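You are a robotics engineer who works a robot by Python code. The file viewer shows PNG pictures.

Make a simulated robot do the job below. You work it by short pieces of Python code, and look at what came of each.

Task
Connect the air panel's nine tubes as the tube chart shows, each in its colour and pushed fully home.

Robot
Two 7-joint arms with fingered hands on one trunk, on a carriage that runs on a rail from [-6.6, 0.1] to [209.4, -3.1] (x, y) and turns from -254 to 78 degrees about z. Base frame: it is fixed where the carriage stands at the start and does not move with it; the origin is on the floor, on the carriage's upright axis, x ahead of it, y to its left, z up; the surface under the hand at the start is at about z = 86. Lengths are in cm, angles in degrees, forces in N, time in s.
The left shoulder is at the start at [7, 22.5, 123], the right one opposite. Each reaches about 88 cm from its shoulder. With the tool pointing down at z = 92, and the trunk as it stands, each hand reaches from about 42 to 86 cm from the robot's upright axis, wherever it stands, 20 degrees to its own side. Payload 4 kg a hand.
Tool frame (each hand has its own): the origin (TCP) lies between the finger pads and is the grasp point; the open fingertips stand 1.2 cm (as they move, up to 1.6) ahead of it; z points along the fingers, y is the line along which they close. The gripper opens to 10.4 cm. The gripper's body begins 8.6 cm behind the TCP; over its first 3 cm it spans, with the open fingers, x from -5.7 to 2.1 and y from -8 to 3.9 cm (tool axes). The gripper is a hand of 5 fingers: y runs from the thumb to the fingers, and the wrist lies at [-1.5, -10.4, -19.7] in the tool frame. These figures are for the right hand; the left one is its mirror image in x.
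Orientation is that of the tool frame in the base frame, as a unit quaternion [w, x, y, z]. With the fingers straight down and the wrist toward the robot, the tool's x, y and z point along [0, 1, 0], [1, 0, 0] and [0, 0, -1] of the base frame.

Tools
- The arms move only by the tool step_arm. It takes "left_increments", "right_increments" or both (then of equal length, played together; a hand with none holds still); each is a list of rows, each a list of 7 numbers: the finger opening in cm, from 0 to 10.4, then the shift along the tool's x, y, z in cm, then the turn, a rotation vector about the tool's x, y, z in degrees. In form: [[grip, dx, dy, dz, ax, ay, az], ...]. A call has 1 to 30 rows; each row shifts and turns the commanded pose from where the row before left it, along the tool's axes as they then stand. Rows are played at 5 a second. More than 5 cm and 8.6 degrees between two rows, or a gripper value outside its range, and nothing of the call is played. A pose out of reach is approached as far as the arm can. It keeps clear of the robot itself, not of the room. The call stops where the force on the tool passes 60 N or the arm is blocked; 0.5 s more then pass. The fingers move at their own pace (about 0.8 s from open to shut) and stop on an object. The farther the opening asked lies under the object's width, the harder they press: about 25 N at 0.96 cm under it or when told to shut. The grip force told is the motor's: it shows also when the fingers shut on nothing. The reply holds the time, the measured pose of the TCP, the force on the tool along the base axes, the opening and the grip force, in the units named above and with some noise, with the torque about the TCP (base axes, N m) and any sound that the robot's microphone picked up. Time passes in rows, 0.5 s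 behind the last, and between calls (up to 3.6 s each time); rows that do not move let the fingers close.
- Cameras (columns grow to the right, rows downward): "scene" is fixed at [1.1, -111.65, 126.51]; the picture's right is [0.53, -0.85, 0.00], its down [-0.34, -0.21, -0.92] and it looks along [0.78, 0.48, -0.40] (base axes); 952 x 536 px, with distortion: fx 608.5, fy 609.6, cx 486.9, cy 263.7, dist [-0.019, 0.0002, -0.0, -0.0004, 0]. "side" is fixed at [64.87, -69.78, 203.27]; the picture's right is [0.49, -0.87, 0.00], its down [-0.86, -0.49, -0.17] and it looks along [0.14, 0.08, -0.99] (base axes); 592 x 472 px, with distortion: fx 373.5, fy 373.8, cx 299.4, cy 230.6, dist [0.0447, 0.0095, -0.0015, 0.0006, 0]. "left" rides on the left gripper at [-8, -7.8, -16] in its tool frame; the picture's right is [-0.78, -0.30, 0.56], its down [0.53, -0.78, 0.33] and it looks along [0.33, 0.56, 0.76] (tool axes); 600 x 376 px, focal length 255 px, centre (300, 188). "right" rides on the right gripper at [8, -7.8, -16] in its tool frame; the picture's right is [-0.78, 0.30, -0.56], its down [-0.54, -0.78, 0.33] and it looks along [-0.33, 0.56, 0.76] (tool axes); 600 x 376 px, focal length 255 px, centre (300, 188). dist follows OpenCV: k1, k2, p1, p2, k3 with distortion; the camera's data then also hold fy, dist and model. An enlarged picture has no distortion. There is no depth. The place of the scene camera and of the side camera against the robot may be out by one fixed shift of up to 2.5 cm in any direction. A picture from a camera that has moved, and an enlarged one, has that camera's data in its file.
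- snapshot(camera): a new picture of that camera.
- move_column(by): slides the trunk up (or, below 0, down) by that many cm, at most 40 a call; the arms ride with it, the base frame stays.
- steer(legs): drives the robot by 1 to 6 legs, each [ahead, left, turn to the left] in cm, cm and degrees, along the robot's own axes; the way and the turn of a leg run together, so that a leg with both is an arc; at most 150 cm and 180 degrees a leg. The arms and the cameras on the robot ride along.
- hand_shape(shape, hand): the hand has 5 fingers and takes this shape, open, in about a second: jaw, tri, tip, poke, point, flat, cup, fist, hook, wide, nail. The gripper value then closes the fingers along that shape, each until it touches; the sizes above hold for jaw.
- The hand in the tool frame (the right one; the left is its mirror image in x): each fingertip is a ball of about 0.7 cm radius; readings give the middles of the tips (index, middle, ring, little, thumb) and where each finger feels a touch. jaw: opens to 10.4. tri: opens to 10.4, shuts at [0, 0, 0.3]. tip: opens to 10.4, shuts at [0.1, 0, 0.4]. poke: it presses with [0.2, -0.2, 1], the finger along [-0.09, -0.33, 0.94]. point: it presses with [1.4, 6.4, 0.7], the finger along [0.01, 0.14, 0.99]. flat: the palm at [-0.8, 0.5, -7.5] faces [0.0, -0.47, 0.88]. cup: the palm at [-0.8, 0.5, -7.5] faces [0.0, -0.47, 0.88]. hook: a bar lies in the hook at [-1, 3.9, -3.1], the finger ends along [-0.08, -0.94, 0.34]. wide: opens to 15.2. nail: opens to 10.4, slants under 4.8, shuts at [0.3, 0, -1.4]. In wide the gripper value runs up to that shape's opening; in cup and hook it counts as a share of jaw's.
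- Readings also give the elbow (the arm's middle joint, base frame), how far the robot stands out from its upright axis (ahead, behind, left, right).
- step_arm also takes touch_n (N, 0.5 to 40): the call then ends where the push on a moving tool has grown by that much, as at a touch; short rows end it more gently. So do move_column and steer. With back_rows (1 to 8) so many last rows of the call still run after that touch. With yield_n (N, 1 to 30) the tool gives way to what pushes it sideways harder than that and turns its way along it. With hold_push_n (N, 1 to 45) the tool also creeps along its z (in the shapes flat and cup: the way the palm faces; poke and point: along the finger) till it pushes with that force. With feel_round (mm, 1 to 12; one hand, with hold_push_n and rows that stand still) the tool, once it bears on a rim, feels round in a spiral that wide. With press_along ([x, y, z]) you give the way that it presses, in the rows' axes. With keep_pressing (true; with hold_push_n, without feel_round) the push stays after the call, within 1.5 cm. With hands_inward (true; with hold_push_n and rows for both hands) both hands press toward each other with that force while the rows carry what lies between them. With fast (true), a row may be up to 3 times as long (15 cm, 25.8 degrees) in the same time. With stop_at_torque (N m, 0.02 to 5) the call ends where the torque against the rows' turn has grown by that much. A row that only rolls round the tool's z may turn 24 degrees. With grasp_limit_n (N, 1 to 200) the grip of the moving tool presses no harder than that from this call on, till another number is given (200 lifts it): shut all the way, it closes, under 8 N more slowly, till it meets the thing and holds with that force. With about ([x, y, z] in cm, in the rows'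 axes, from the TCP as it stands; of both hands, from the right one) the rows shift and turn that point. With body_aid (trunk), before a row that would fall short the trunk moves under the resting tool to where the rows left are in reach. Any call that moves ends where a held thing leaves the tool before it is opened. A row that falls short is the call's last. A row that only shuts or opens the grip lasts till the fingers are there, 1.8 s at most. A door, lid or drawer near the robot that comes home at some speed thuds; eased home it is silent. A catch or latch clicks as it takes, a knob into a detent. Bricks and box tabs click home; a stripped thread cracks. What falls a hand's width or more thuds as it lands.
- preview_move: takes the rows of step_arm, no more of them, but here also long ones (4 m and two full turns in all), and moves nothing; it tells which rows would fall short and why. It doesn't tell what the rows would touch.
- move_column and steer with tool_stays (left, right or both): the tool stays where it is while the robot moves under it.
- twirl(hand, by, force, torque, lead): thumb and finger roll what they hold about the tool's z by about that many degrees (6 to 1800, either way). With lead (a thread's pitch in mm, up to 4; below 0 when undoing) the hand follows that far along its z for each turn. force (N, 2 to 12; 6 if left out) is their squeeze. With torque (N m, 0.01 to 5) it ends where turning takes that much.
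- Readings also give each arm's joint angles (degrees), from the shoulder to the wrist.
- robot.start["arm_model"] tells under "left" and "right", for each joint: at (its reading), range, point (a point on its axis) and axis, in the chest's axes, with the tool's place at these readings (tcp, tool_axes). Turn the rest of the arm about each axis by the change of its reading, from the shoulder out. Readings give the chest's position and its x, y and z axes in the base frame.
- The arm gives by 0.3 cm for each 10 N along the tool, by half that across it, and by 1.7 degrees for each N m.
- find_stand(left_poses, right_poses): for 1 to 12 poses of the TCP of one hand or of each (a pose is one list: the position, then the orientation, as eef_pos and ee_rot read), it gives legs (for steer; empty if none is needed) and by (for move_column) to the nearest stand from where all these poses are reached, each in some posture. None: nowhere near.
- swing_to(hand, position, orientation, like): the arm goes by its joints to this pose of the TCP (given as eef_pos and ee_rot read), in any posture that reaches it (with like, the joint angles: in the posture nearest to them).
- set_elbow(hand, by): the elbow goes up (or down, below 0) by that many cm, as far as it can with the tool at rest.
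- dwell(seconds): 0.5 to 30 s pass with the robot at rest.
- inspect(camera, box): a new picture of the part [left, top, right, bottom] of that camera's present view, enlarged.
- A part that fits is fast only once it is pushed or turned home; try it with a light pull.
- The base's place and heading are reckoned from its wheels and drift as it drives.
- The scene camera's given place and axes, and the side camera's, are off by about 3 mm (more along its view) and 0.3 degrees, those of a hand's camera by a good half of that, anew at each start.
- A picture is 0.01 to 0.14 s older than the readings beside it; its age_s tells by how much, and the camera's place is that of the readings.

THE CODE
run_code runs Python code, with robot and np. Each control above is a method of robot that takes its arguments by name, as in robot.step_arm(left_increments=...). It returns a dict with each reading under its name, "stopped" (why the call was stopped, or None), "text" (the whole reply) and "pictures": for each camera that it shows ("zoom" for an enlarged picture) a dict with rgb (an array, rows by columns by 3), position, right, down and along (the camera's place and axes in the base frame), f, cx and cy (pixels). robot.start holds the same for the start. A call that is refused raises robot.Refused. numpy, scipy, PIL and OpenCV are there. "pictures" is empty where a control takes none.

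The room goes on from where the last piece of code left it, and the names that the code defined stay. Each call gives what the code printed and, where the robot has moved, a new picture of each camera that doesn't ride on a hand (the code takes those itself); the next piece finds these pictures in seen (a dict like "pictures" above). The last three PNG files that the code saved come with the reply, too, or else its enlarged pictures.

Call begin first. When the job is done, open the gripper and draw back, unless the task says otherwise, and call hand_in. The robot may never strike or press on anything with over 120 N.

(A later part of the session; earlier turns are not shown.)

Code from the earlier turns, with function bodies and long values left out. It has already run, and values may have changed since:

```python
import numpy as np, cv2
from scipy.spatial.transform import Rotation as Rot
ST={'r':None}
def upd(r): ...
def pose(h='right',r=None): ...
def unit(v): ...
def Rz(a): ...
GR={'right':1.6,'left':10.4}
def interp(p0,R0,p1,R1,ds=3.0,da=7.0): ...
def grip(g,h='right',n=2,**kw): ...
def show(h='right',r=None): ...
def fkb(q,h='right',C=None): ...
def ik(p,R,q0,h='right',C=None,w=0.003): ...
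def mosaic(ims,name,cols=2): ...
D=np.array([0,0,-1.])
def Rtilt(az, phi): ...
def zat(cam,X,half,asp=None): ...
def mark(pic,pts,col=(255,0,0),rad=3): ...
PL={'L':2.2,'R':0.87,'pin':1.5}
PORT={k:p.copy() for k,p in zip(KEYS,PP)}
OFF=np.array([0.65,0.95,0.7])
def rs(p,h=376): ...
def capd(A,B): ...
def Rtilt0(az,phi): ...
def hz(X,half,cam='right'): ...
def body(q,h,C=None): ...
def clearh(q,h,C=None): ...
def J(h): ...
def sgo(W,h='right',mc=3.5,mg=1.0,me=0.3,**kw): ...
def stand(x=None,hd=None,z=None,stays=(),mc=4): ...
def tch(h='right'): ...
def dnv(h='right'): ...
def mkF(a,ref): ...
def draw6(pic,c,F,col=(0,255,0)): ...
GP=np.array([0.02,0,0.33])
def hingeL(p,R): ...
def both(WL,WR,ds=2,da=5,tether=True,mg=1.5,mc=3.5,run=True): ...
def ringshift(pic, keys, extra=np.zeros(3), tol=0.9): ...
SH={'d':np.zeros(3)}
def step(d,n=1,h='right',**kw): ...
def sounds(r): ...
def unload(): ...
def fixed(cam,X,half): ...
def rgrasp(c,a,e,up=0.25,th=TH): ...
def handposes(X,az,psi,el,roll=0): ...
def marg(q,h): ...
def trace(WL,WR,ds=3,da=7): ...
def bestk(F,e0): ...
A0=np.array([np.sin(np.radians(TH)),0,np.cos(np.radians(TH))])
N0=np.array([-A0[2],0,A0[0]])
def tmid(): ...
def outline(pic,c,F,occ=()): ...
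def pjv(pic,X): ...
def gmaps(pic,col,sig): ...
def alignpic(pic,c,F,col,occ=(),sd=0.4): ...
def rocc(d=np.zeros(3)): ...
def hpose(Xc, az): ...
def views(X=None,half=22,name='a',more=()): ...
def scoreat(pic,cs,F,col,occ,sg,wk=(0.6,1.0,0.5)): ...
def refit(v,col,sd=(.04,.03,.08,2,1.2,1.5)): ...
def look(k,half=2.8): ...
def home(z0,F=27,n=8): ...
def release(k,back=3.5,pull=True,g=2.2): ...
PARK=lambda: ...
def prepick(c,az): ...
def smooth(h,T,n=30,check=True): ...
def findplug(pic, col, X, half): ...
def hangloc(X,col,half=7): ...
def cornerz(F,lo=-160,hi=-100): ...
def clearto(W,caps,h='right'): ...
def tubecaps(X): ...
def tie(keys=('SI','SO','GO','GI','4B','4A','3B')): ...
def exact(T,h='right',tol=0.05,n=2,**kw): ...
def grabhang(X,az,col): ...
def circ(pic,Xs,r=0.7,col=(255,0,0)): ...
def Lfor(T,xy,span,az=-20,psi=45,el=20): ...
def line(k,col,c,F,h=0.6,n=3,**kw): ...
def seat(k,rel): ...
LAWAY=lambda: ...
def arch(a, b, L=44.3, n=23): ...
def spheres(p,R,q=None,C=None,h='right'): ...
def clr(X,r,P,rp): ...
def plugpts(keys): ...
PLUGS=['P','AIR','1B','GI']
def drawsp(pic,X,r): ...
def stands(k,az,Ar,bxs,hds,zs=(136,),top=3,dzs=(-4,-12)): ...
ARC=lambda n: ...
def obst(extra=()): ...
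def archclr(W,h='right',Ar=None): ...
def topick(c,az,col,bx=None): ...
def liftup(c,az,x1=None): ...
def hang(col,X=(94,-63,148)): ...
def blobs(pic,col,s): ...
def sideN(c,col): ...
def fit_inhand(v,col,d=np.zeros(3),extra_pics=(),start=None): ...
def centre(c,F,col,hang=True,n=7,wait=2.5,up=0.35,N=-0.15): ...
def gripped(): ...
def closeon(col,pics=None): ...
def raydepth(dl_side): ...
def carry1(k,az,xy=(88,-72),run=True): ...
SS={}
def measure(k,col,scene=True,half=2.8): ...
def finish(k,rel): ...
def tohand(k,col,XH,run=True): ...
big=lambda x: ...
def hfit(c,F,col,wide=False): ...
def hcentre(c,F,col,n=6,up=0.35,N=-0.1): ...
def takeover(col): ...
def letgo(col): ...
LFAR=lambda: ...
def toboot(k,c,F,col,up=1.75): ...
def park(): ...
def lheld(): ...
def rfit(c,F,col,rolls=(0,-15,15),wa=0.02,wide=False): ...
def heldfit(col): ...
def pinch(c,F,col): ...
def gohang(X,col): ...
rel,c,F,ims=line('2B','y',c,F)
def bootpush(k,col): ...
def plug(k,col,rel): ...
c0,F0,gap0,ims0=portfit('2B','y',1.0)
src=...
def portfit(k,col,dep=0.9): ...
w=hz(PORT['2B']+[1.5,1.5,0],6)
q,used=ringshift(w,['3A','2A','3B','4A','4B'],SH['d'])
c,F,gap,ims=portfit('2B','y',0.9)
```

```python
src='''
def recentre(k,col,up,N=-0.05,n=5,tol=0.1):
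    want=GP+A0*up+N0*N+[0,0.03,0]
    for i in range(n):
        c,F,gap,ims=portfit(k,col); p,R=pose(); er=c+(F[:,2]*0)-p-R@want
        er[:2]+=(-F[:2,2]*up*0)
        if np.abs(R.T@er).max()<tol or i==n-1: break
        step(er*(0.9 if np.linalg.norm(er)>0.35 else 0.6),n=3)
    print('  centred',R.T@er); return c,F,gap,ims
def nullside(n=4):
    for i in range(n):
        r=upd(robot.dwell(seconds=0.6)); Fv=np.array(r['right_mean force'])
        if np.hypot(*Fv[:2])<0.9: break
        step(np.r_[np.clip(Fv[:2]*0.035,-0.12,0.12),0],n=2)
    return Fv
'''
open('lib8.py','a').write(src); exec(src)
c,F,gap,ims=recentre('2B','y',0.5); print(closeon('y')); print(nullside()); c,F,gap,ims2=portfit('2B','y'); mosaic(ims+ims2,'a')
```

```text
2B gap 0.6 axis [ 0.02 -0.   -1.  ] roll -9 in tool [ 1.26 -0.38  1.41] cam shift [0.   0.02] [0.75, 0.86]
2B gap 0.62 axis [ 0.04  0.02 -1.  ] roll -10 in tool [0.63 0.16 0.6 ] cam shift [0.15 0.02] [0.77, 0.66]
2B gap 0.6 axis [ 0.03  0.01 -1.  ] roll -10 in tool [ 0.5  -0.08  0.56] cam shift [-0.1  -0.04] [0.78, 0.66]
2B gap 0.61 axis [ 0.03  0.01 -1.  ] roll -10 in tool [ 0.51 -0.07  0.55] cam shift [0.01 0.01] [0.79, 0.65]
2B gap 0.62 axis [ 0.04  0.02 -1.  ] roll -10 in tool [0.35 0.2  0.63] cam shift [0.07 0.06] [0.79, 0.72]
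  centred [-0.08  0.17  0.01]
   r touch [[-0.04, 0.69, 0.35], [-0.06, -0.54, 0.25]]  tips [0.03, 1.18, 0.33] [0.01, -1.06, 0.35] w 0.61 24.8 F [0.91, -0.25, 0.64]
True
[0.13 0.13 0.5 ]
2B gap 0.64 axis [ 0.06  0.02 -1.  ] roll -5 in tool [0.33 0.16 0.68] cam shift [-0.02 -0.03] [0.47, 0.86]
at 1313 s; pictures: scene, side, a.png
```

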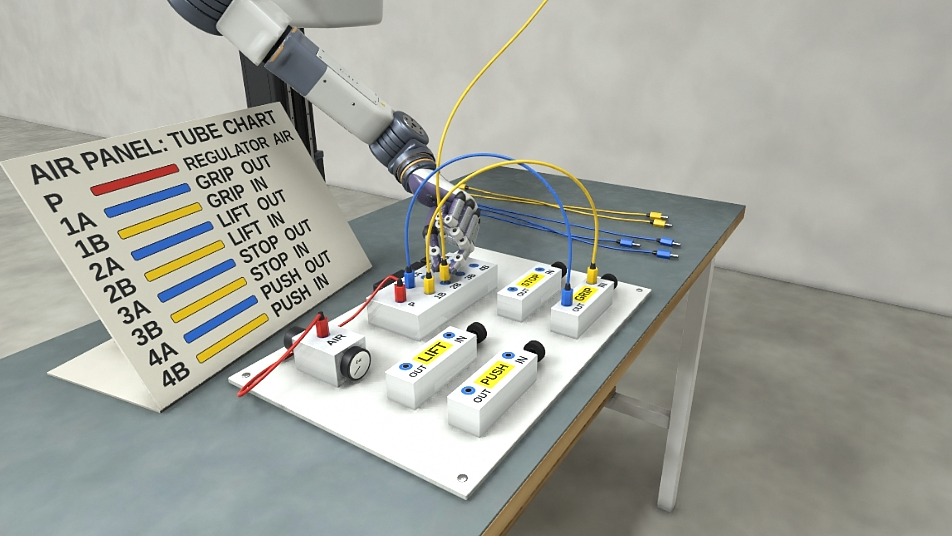

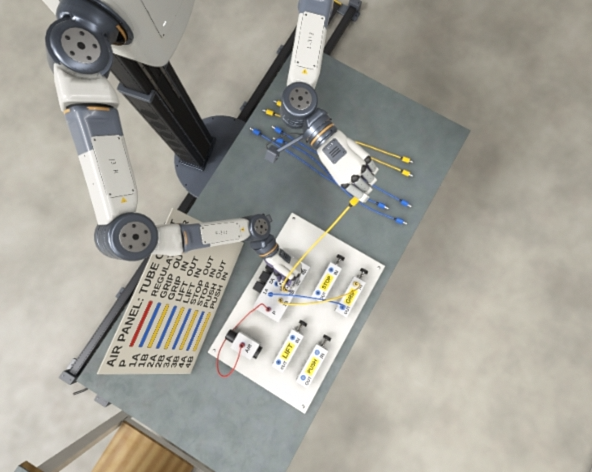

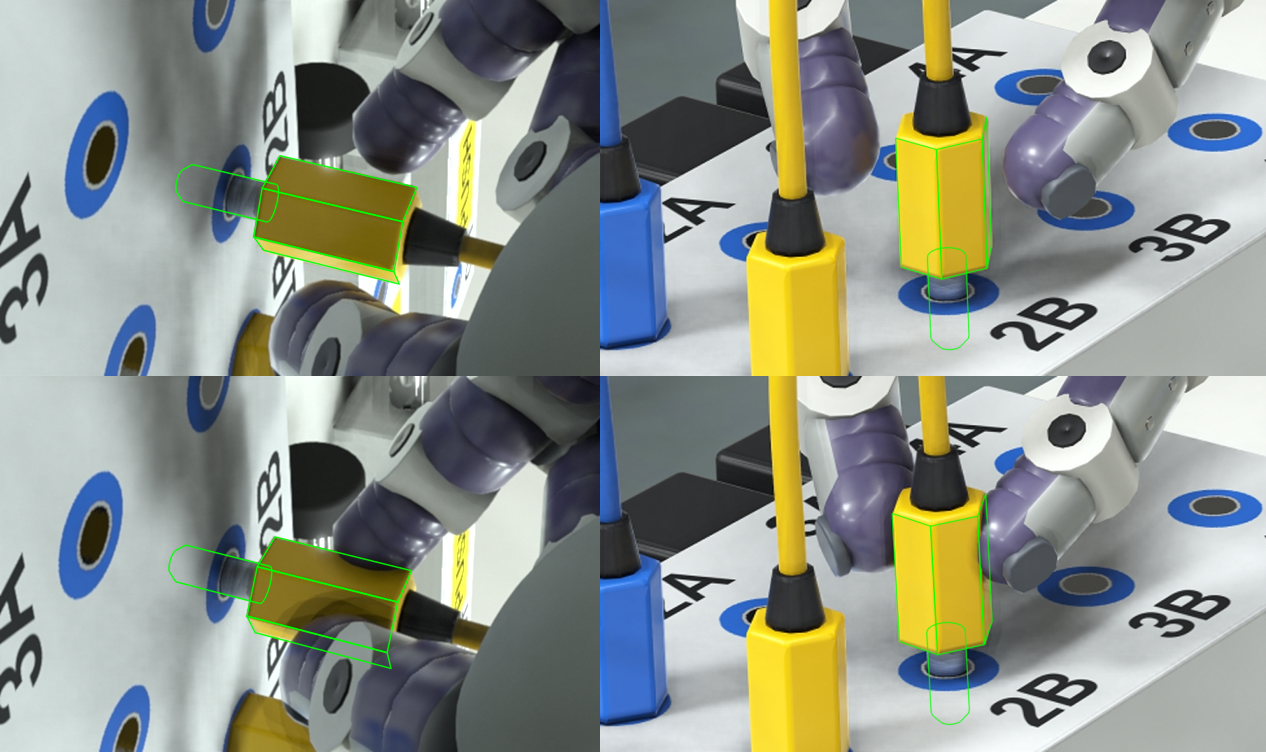

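```python
z0=pose()[0][2]+(PL['pin']-gap)
r=upd(robot.step_arm(right_increments=[[0]*7]*8,hold_push_n=8,press_along=dnv())); dep=z0-pose()[0][2]; print(round(dep,2),r['right_ft_force'])
if dep<1.02:
    r=upd(robot.step_arm(right_increments=[[0]*7]*10,hold_push_n=8,feel_round=1.5,press_along=dnv())); dep=z0-pose()[0][2]; print('felt',round(dep,2),r['right_ft_force'],sounds(r))
c,F,gap,ims=portfit('2B','y',1.05); tch()
ok=home(z0) if gap<0.55 else False
tch(); print(unload()); mosaic(ims+look('2B'),'a')
```

```text
1.23 [0.5, -0.6, 7.0]
2B gap 0.54 axis [ 0.02  0.03 -1.  ] roll -7 in tool [0.16 0.04 0.53] cam shift [ 0.01 -0.03] [0.45, 0.86]
   r touch [[-0.01, 0.68, 0.41], [-0.18, -0.6, 0.34]]  tips [0.03, 1.18, 0.33] [-0.11, -1.1, 0.3] w 0.54 25.1 F [1.27, -0.23, 7.31]
push 27 depth 2.47 [2.4, 4.9, 22.4] ['heard: snap']
   r touch [[-0.06, 0.79, 0.48], [-0.53, -0.51, 0.08]]  tips [0.03, 1.18, 0.33] [-0.7, -0.98, 0.2] w 0.55 24.8 F [1.17, 2.22, 17.21]
[ 2.43 -0.24  0.51]
at 1324 s; pictures: scene, side, a.png
```

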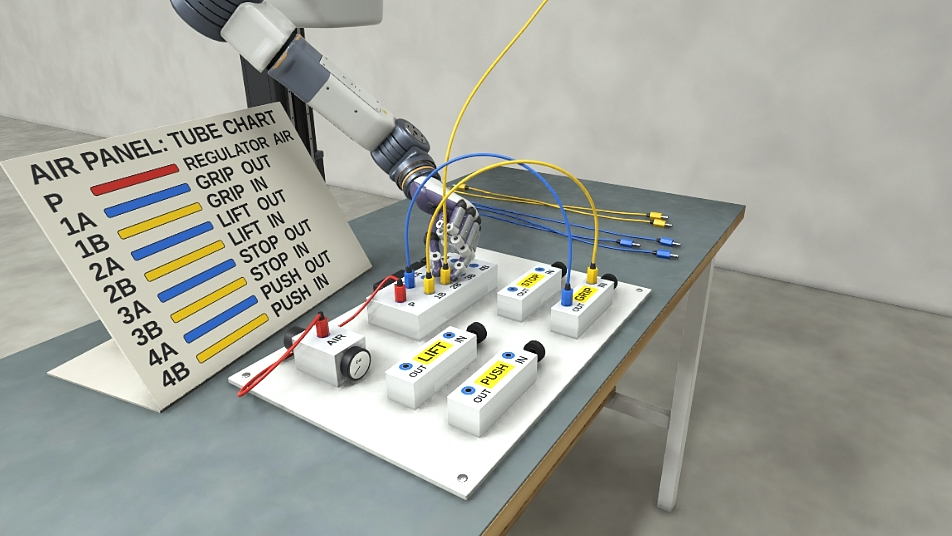

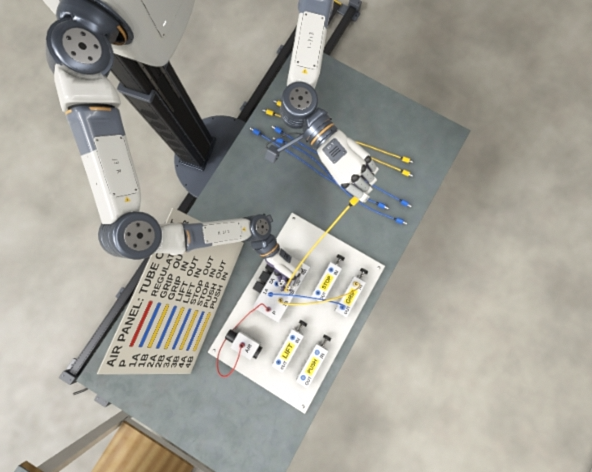

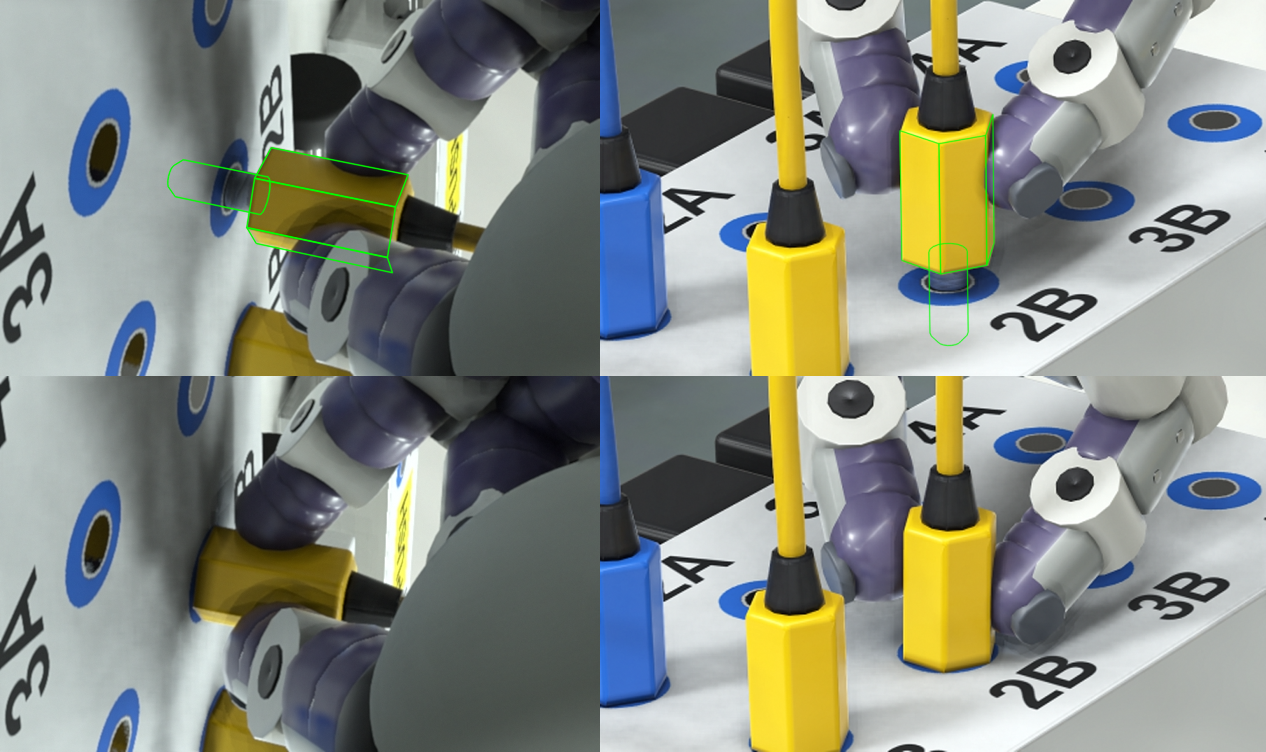

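```python
src='''
def finish(k,rel):
    z0,dep=seat(k,rel-[0,0,0.05]); tch()
    if dep<0.6: print('NOT IN'); return False,z0
    nullside(2); ok=home(z0); tch(); print(unload()); return ok,z0
def again(k,col):
    grip(2.0,n=3); c,F,gap,ims=portfit(k,col)
    if gap<0.15 or gap>1.05: print('CHECK gap',gap); return False,ims
    c,F,gap,ims=recentre(k,col,0.5,n=4,tol=0.15)
    if not closeon(col): return False,ims
    nullside(); z0=pose()[0][2]+(PL['pin']-gap)
    upd(robot.step_arm(right_increments=[[0]*7]*8,hold_push_n=8,press_along=dnv())); nullside(2); ok=home(z0); print(unload()); return ok,ims
def plug(k,col,rel):
    ok,z0=finish(k,rel); ims=[]
    if not ok and z0-pose()[0][2]>0.8: ok,ims=again(k,col)
    mosaic(ims+look(k),'a'); print('HOME' if ok else 'NOT HOME',k); return ok
def tohand(k,col,XH,run=True):
    (pl,Rl),(pr,Rr)=handposes(XH,-10,55,-10); p,R=pose(); y=max(PORT[k][1]+7,-56)
    W=[(np.array([p[0]+1,p[1]+2.5,p[2]+6]),R),(np.array([min(p[0]+1,69),y,113.]),Rtilt(180,20)),(np.array([min(p[0]+8,75),y-2,124.]),Rtilt0(0,15)),(pr-Rr[:,2]*11+[0,2,3],Rr),(pr-Rr[:,2]*7,Rr)]
    WL=[None,(pose('left')[0]*0.5+pl*0.5+[3,0,0],pose('left')[1]),(pl,Rl),None,None]
    hl=hingeL(pl,Rl); print('span',round(np.linalg.norm(hl-PORT[k]-[0,0,3]),1),round(np.linalg.norm(hingeL(*WL[1])-PORT[k]-[0,0,3]),1),archclr(W),both(WL,W,run=False))
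    if not run: return trace(WL,W)
    GR['right']=2.6; both(WL[:2],W[:2],tether=False); a1=fixed('scene',[74,-65,112],22); both(WL[2:],W[2:],tether=False); upd(robot.dwell(seconds=1.5)); tch('left'); return a1
'''
open('lib8.py','a').write(src); exec(src)
release('2B',g=2.0); PLUGS.append('2B'); a1=tohand('2B','y',np.array([92,-68,118.])); views([76,-66,108],20,name='b',more=[a1])
```

```text
pull [2.5, -1.11, -0.27] rose 0.17
   r touch None  tips [0.05, 1.83, 0.44] [0.05, -1.79, 0.13] w 2.18 0.0 F [0.6, 0.0, -0.4]
span 35.5 39.2 arch 4.8 at 1/39, plugs 3.5 {'chart': 6.7, 'err': 0.0, 'gap': 3.9, 'low': 101.1, 'span': 35.3}
   l touch [[-0.21, -0.05, -0.99], [-0.22, -0.51, -1.13]]  tips [-0.4, 0.36, -1.4] [-0.31, -0.85, -1.48] w 0.0 15.4 F [-0.06, -0.15, -0.04]
at 1339 s; pictures: scene, side, b.png
```

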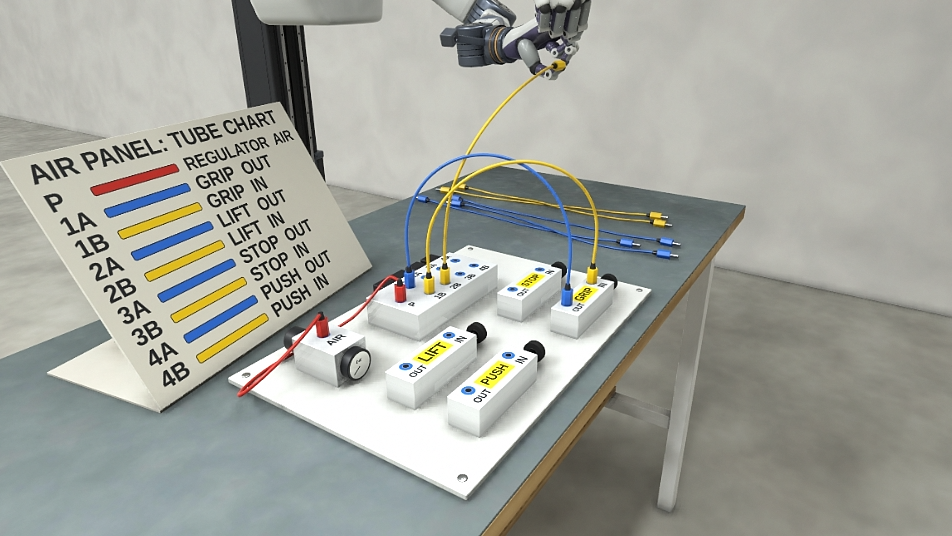

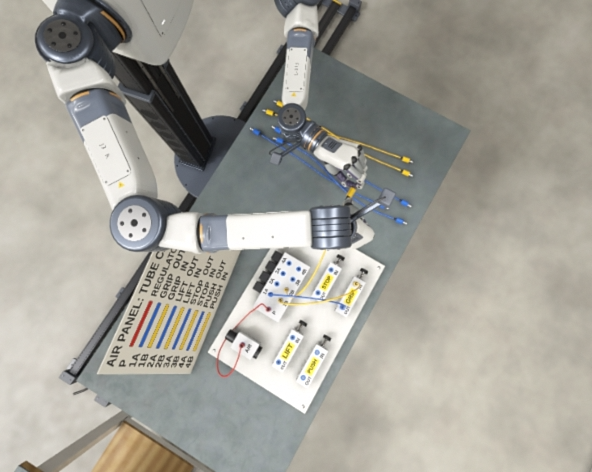

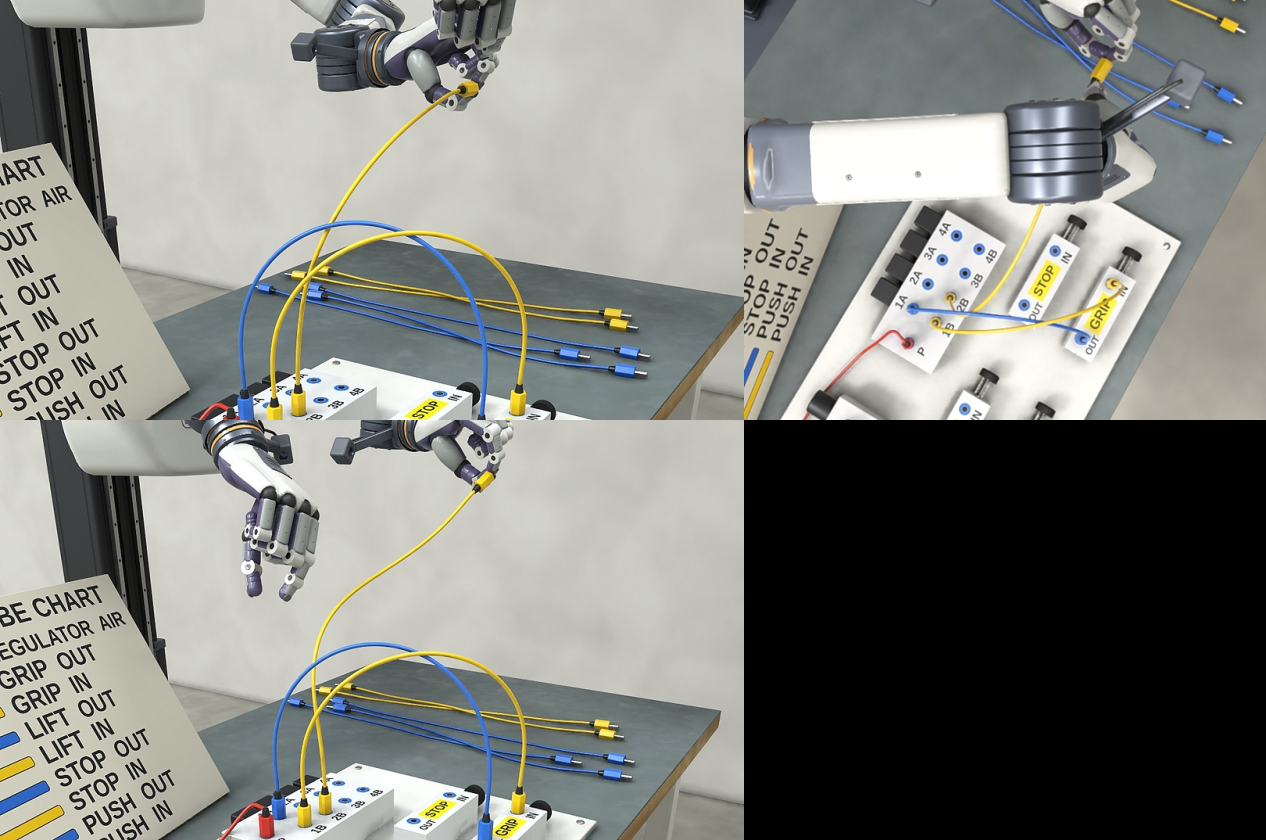

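```python
c,F,ims=takeover('y')
if closeon('y'):
    mosaic(letgo('y'),'a'); sgo([LAWAY(),LFAR()],'left')
    W=[(np.array([83,-65,118.]),Rtilt0(0,5)),hpose([73,-61,115],-165),hpose([66,-60,115],-150)]
    trace([None]*3,W); print(archclr(W))
```

```text
in left [-2.1  -0.22 -0.79] a [ 0.98  0.06 -0.2 ] e [ 0.06 -1.   -0.05] [[0.71, None, 0.46], [0.71, 0.22, 0.44]]
miss 0.35 0.4
  centre: along -0.04 y 0.09 N 0.16 turn 1.0 [[0.74, None, 0.46], [0.44, 0.32, 0.66]]
  centre: along -0.1 y 0.12 N -0.0 turn 0.8 [[0.81, 0.0, 0.49], [0.52, 0.3, 0.36]]
   r touch [[0.07, 0.82, 0.33], [-0.09, -0.52, 0.27]]  tips [0.07, 1.24, 0.38] [-0.11, -0.97, 0.24] w 0.79 25.0 F [0.56, -0.62, -0.34]
   r touch [[0.0, 0.81, 0.35], [0.09, -0.43, 0.26]]  tips [0.08, 1.04, 0.41] [0.11, -1.0, 0.32] w 0.68 25.3 F [0.2, 0.0, 0.13]
held [0.38 0.18 0.52] [0.75 0.1  0.65] [-0.64 -0.13  0.76] [[0.42, 0.4, 0.33], [0.82, 0.67, 0.42]]
miss 0.34 0.4
0 gap 32.3 ((4, 4), 8) 8 chart 17.4 err 0.0 |q6| 66 jm 7 L [62, 61, -79, 137, -1, -75, 85] R [78, 66, -79, 108, 57, -66, 59]
1 gap 28.8 ((4, 4), 6) 9 chart 17.9 err 0.0 |q6| 69 jm 7 L [62, 61, -79, 137, -1, -75, 85] R [80, 65, -96, 119, 25, -91, 36]
2 gap 33.0 ((0, 0), 1) 3 chart 15.5 err 0.0 |q6| 65 jm 7 L [62, 61, -79, 137, -1, -75, 85] R [79, 84, -97, 123, 22, -65, 23]
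arch 8.4 at 33/33, plugs 20.8
at 1358 s; pictures: scene, side, a.png
```

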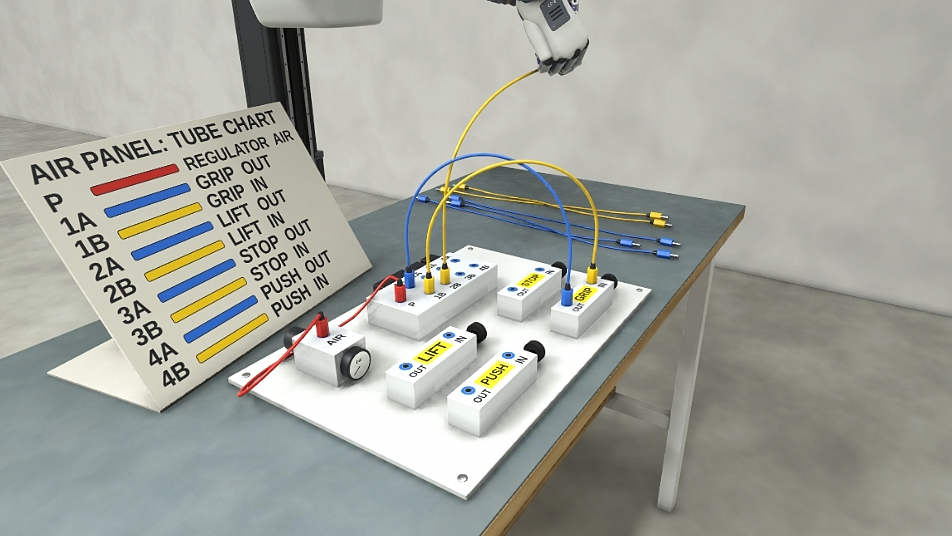

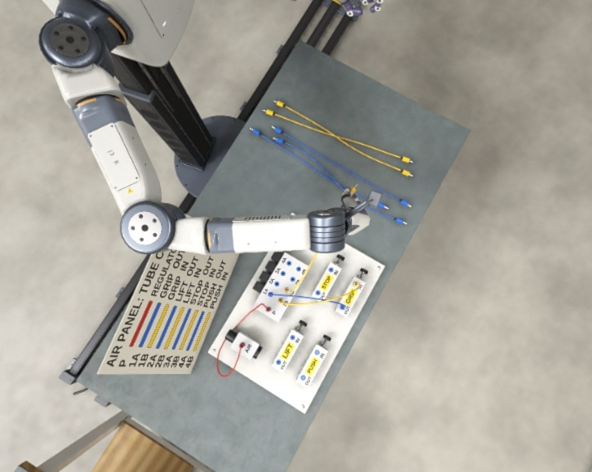

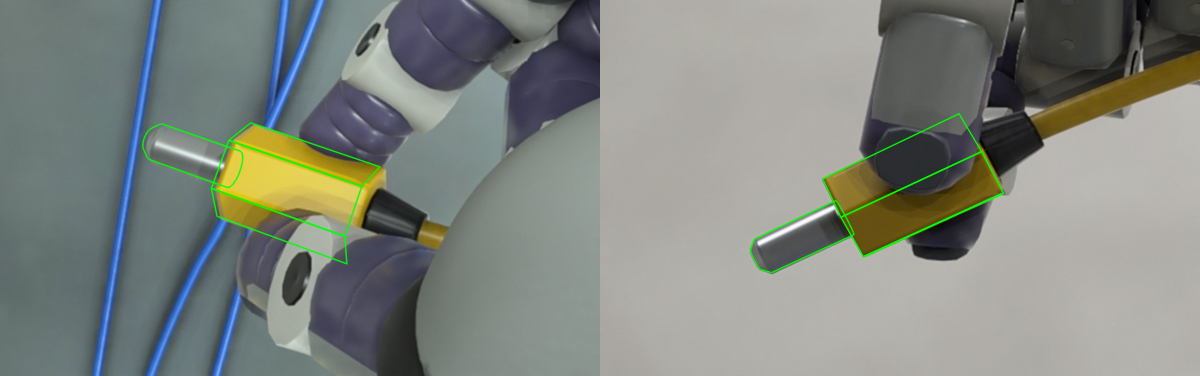

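```python
src='''
def simplan(steps,Ar=None):
    bx,by,bh=ST['r']['robot x, y, heading']; bz=ST['r']['chest position'][2]; q=J('right'); qL=J('left'); p0,R0=pose(); Ar=obst() if Ar is None else Ar
    for st in steps:
        seq=[]
        if st[0]=='stand':
            x,hd,z=st[1:]; zz=max(z,bz)
            seq=[(p0,R0,bx,bh,v) for v in np.linspace(bz,zz,2)]+[(p0,R0,v,bh,zz) for v in np.linspace(bx,x,2+int(abs(x-bx)/3))]+[(p0,R0,x,v,zz) for v in np.linspace(bh,hd,2+int(abs(hd-bh)/3))]+[(p0,R0,x,hd,v) for v in np.linspace(zz,z,3)]; bx,bh,bz=x,hd,z
        else:
            seq=[(p,R,bx,bh,bz) for p,R in interp(p0,R0,st[0],st[1],2,5)]; p0,R0=st
        m=dict(chart=99,arch=99,plugs=99,gap=99,q6=99,jm=99,err=0)
        for p,R,x,hd,z in seq:
            C=(np.array([x,-0.0148*x,z]),Rz(hd)); q,e=ik(p,R,q,'right',C); X_,r_=spheres(p,R,q,C)
            for k_,v_ in (('chart',min(clearh(q,'right',C),clearh(qL,'left',C))),('arch',clr(X_,r_,Ar,0.2)),('plugs',clr(X_,r_,plugpts(PLUGS),0.75)),('gap',capd(body(q,'right',C),body(qL,'left',C))[0]),('q6',abs(q[5])),('jm',marg(q,'right')),('err',-e)): m[k_]=min(m[k_],v_)
        print('stand' if st[0] is 'stand' else 'go   ',{k_:round(float(v_),1) for k_,v_ in m.items()},np.round(q).astype(int).tolist(),'el',fkb(q,'right',C)[2][3].round())
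def runplan(steps,**kw):
    for st in steps:
        if isinstance(st[0],str): stand(*st[1:],stays=('right',))
        else:
            r=sgo([st],ds=1.5,da=4,**kw)
            if r['stopped']: return r
        if not gripped() and GR['right']==0: tch(); raise RuntimeError('lost plug')
'''.replace("st[0]=='stand'","isinstance(st[0],str)").replace("st[0] is 'stand'","isinstance(st[0],str)")
open('lib8.py','a').write(src); exec(src)
G=PORT['LI']
plan=[(np.array([84,-64,116.]),Rtilt0(0,5)),hpose([76,-59,111],-165),('stand',80,-70,140),hpose([66,-55,112],-160),hpose([57,-59,113],-150),('stand',52,-62,140),hpose([52,-66,109],-125),hpose([52,-71,101],-118),hpose(G+[0,0,4.6],-115),hpose(G+[0,0,0.3],-115)]
simplan(plan)
```

```text
go    {'chart': 17.2, 'arch': 14.9, 'plugs': 27.5, 'gap': 30.5, 'q6': 64.8, 'jm': 34.1, 'err': -0.0} [76, 66, -80, 110, 54, -65, 63] el [ 56. -33. 137.]
go    {'chart': 15.9, 'arch': 13.7, 'plugs': 20.4, 'gap': 26.4, 'q6': 67.6, 'jm': 20.8, 'err': -0.0} [76, 60, -99, 120, 21, -94, 44] el [ 58. -36. 135.]
stand {'chart': 15.4, 'arch': 13.7, 'plugs': 20.4, 'gap': 7.4, 'q6': 94.2, 'jm': 3.0, 'err': -0.0} [81, 31, -103, 107, 35, -112, 60] el [ 56. -49. 135.]
go    {'chart': 14.3, 'arch': 10.0, 'plugs': 18.9, 'gap': 13.9, 'q6': 99.0, 'jm': 3.0, 'err': -0.0} [83, 50, -108, 128, 29, -110, 59] el [ 46. -46. 137.]
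go    {'chart': 10.6, 'arch': 7.6, 'plugs': 18.3, 'gap': 22.2, 'q6': 86.5, 'jm': 9.0, 'err': -0.0} [88, 73, -112, 131, 19, -86, 42] el [ 35. -37. 139.]
stand {'chart': 10.6, 'arch': 7.8, 'plugs': 18.7, 'gap': 7.7, 'q6': 86.5, 'jm': 5.9, 'err': -0.0} [83, 33, -102, 110, 34, -109, 55] el [ 34. -51. 136.]
go    {'chart': 9.7, 'arch': 5.4, 'plugs': 15.4, 'gap': 15.2, 'q6': 74.6, 'jm': 11.8, 'err': -0.0} [84, 52, -112, 114, 18, -75, 39] el [ 23. -49. 137.]
go    {'chart': 9.6, 'arch': 3.5, 'plugs': 10.6, 'gap': 26.9, 'q6': 56.2, 'jm': 32.3, 'err': -0.0} [77, 50, -115, 99, 8, -56, 41] el [ 24. -49. 134.]
go    {'chart': 8.7, 'arch': 2.7, 'plugs': 6.5, 'gap': 33.0, 'q6': 47.2, 'jm': 32.1, 'err': -0.0} [71, 44, -115, 85, 2, -47, 45] el [ 27. -49. 131.]
go    {'chart': 6.6, 'arch': 2.6, 'plugs': 3.2, 'gap': 33.0, 'q6': 44.8, 'jm': 32.4, 'err': -0.0} [66, 40, -114, 78, -3, -45, 49] el [ 29. -49. 128.]
at 1358 s; pictures: none, as the robot has not moved
```

```python
plan=[(np.array([84,-64,116.]),Rtilt0(0,5)),hpose([76,-59,111],-152),('stand',84,-72,140),hpose([66,-56,112],-150),hpose([57,-60,113],-138),('stand',55,-62,140),hpose([52,-66,109],-125),hpose([52,-71,101],-118),hpose(G+[0,0,4.6],-116),hpose(G+[0,0,0.3],-116)]
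simplan(plan); runplan(plan[:4]); tch(); a1=fixed('scene',[64,-62,106],20); runplan(plan[4:5]); tch(); views([60,-64,106],20,more=[a1]); show()
```

```text
go    {'chart': 17.2, 'arch': 14.9, 'plugs': 27.5, 'gap': 30.5, 'q6': 64.8, 'jm': 34.1, 'err': -0.0} [76, 66, -80, 110, 54, -65, 63] el [ 56. -33. 137.]
go    {'chart': 14.5, 'arch': 14.0, 'plugs': 20.6, 'gap': 26.9, 'q6': 66.5, 'jm': 19.7, 'err': -0.0} [74, 67, -98, 124, 16, -82, 36] el [ 56. -33. 136.]
stand {'chart': 14.5, 'arch': 14.0, 'plugs': 20.6, 'gap': 11.6, 'q6': 82.4, 'jm': 9.6, 'err': -0.0} [73, 42, -95, 118, 21, -105, 45] el [ 53. -46. 132.]
go    {'chart': 11.6, 'arch': 9.4, 'plugs': 18.7, 'gap': 17.5, 'q6': 98.8, 'jm': 10.2, 'err': -0.0} [73, 62, -98, 133, 17, -99, 43] el [ 42. -40. 134.]
go    {'chart': 8.9, 'arch': 7.1, 'plugs': 18.2, 'gap': 27.2, 'q6': 66.0, 'jm': 10.8, 'err': -0.0} [75, 85, -98, 131, 15, -66, 27] el [ 34. -30. 138.]
stand {'chart': 9.1, 'arch': 7.4, 'plugs': 18.6, 'gap': 10.7, 'q6': 66.0, 'jm': 12.7, 'err': -0.0} [74, 45, -94, 120, 21, -102, 40] el [ 30. -50. 133.]
go    {'chart': 9.1, 'arch': 5.4, 'plugs': 15.4, 'gap': 19.4, 'q6': 74.3, 'jm': 18.0, 'err': -0.0} [73, 59, -98, 117, 14, -74, 31] el [ 22. -47. 134.]
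go    {'chart': 9.6, 'arch': 3.5, 'plugs': 10.6, 'gap': 29.2, 'q6': 54.9, 'jm': 29.8, 'err': -0.0} [67, 56, -101, 101, 6, -55, 33] el [ 23. -47. 132.]
go    {'chart': 8.8, 'arch': 2.6, 'plugs': 6.5, 'gap': 33.0, 'q6': 46.8, 'jm': 45.6, 'err': -0.0} [62, 50, -101, 87, 0, -47, 37] el [ 26. -47. 129.]
go    {'chart': 6.7, 'arch': 2.5, 'plugs': 3.1, 'gap': 33.0, 'q6': 44.0, 'jm': 45.7, 'err': -0.0} [57, 46, -101, 80, -5, -44, 42] el [ 28. -47. 126.]
   r touch [[0.08, 0.75, 0.36], [0.28, -0.51, 0.28]]  tips [0.13, 1.16, 0.41] [0.33, -1.07, 0.22] w 0.61 24.5 F [0.8, -0.1, -0.6]
   r touch [[0.07, 0.8, 0.36], [0.15, -0.51, 0.27]]  tips [0.06, 1.07, 0.4] [0.33, -1.07, 0.22] w 0.61 25.4 F [-0.1, 0.7, -0.1]
right p [ 56.87 -59.91 113.58] z [-0.61 -0.46 -0.65] y [ 0.67 -0.74 -0.1 ] F [-0.1, 0.7, -0.1] w 0.61 25.4 q [69.1, 85.7, -93.5, 130.1, 14.0, -64.8, 26.5] el [34.71, -29.37, 138.66] base [84.69, -0.91, -72.0] 140.34
at 1376 s; pictures: scene, side, a.png
```

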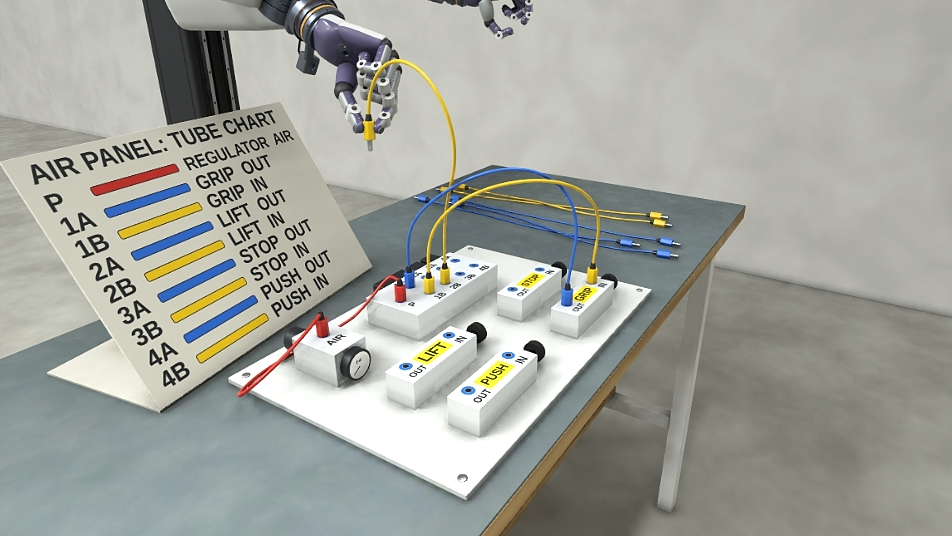

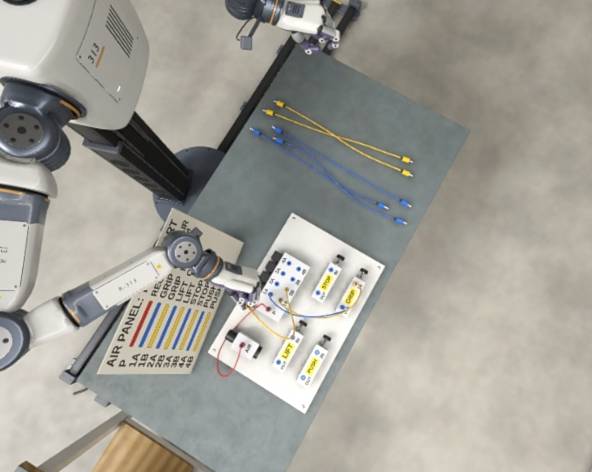

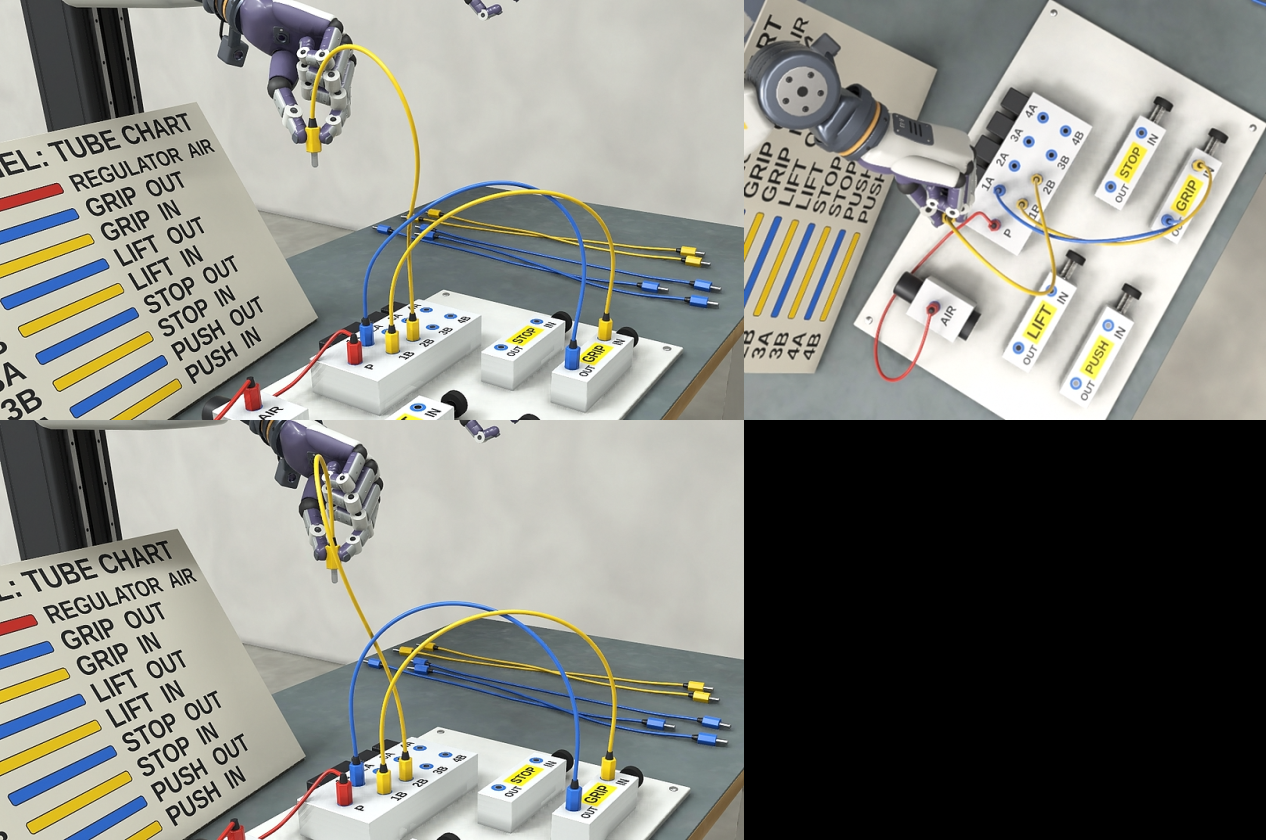

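```python
runplan(plan[5:7]); tch(); a1=fixed('scene',[60,-68,102],18); a2=fixed('side',[60,-68,102],20); runplan(plan[7:8],touch_n=5); upd(robot.dwell(seconds=1)); tch(); views([60,-68,102],18,more=[a1,a2]); show()
```

```text
r touch [[0.2, 0.8, 0.47], [0.24, -0.53, 0.34]]  tips [0.06, 1.07, 0.4] [0.33, -1.07, 0.22] w 0.6 25.2 F [-0.1, -0.7, 0.2]
miss 0.46 0.5
   r touch [[0.24, 0.76, 0.42], [0.21, -0.5, 0.34]]  tips [0.06, 1.07, 0.4] [0.33, -1.07, 0.22] w 0.6 25.3 F [0.22, -0.04, 0.18]
right p [ 52.34 -70.74 101.44] z [-0.4  -0.64 -0.65] y [ 0.88 -0.46 -0.09] F [0.22, -0.04, 0.18] w 0.6 25.3 q [63.8, 54.6, -97.5, 99.4, 5.3, -55.1, 31.3] el [23.17, -46.74, 130.49] base [53.8, -0.95, -61.9] 140.33
at 1392 s; pictures: scene, side, a.png
```

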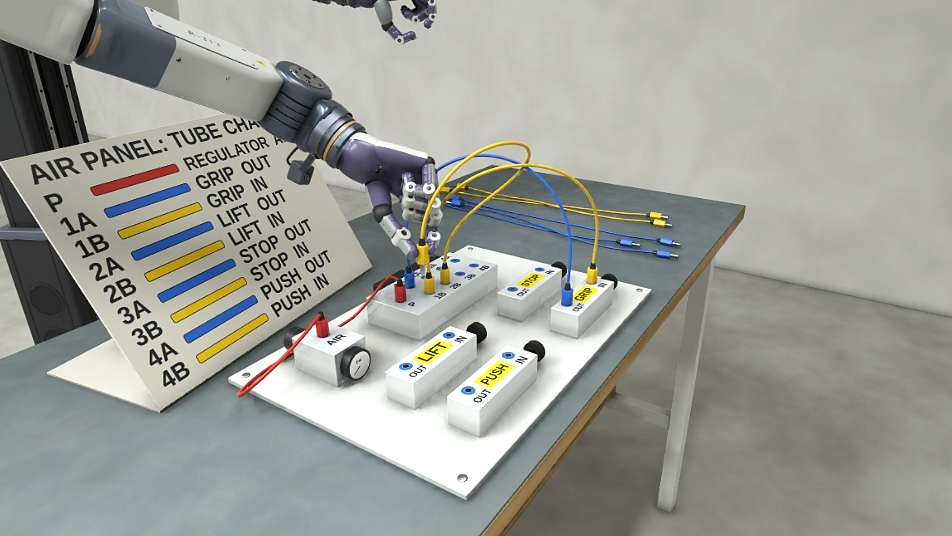

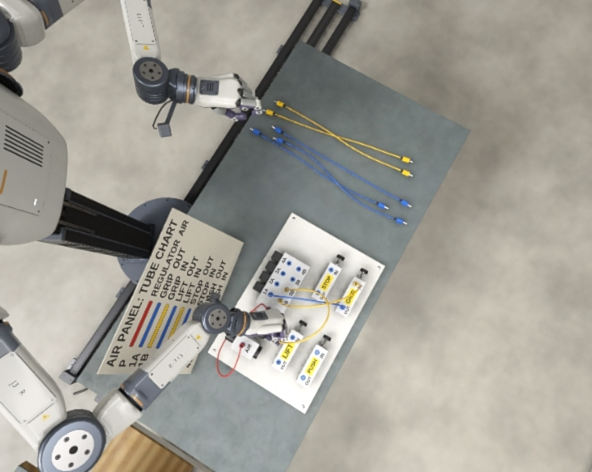

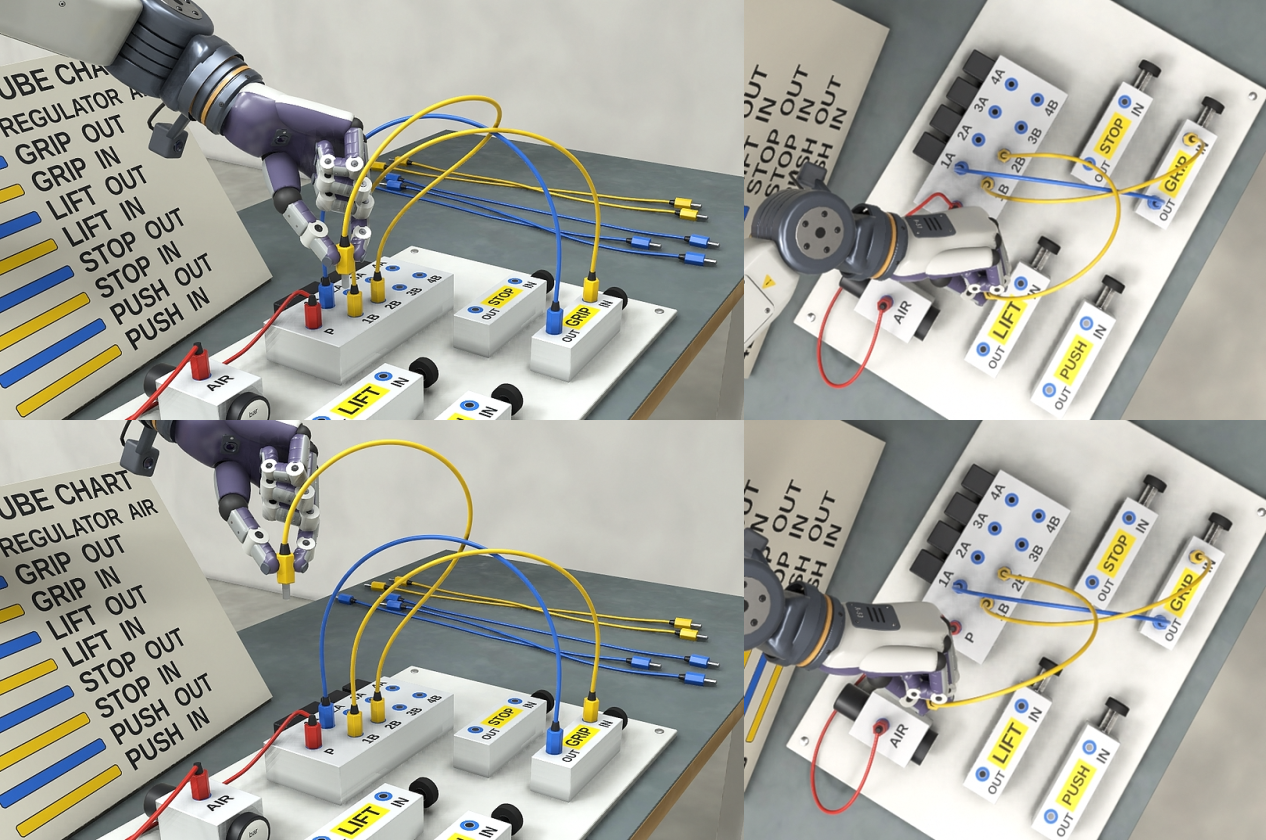

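```python
r=runplan(plan[8:9],touch_n=5); print(r and r['stopped']); tch()
rel,c,F,ims=measure('LI','y',half=3.2); mosaic(ims,'a')
```

```text
None
   r touch [[0.24, 0.83, 0.44], [0.15, -0.48, 0.31]]  tips [0.06, 1.07, 0.4] [0.33, -1.07, 0.22] w 0.6 24.7 F [0.1, -0.4, -0.1]
LI tip-port [-0.25  0.15  2.02] axis [-0.02 -0.01 -1.  ] rings ['LI'] d [-0.26  0.26  0.03] t -0.02 lat -0.04 margin 28.5 in-hand [0.47 0.39 0.48] [0.75 0.07 0.66] [[0.43, 0.49, 0.38]]
at 1396 s; pictures: scene, side, a.png
```

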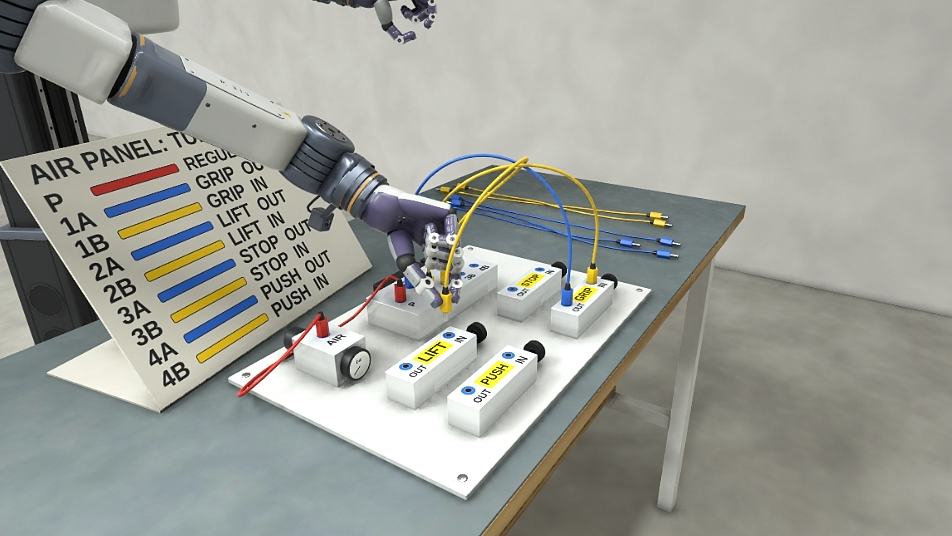

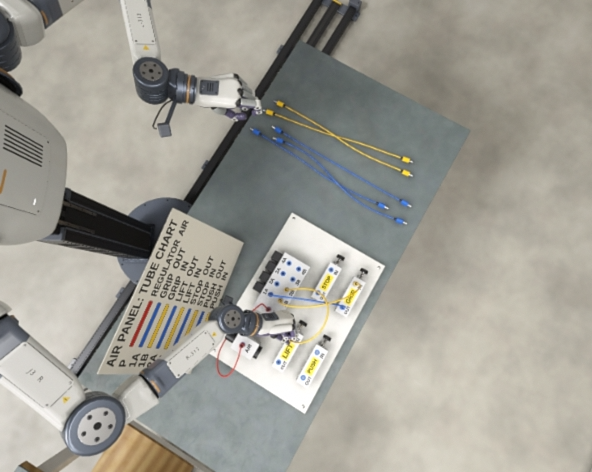

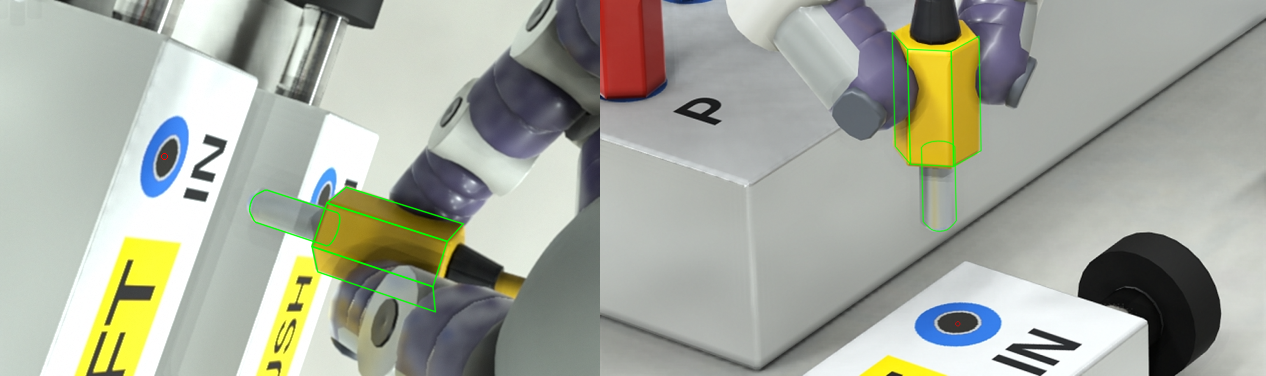

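```python
rel,c,F,ims=line('LI','y',c,F); mosaic(ims,'a'); tch()
```

```text
LI tip-port [-0.09  0.09  0.57] axis [-0.    0.03 -1.  ] rings ['LI'] d [-0.15  0.31  0.15] t -0.24 lat 0.0 margin 30.0 in-hand [0.51 0.27 0.55] [0.77 0.07 0.64] [[0.43, 0.54, 0.37]]
   r touch [[0.13, 0.84, 0.35], [0.22, -0.49, 0.28]]  tips [0.06, 1.07, 0.4] [0.33, -1.07, 0.22] w 0.6 24.9 F [-0.23, 0.19, 0.3]
at 1399 s; pictures: scene, side, a.png
```

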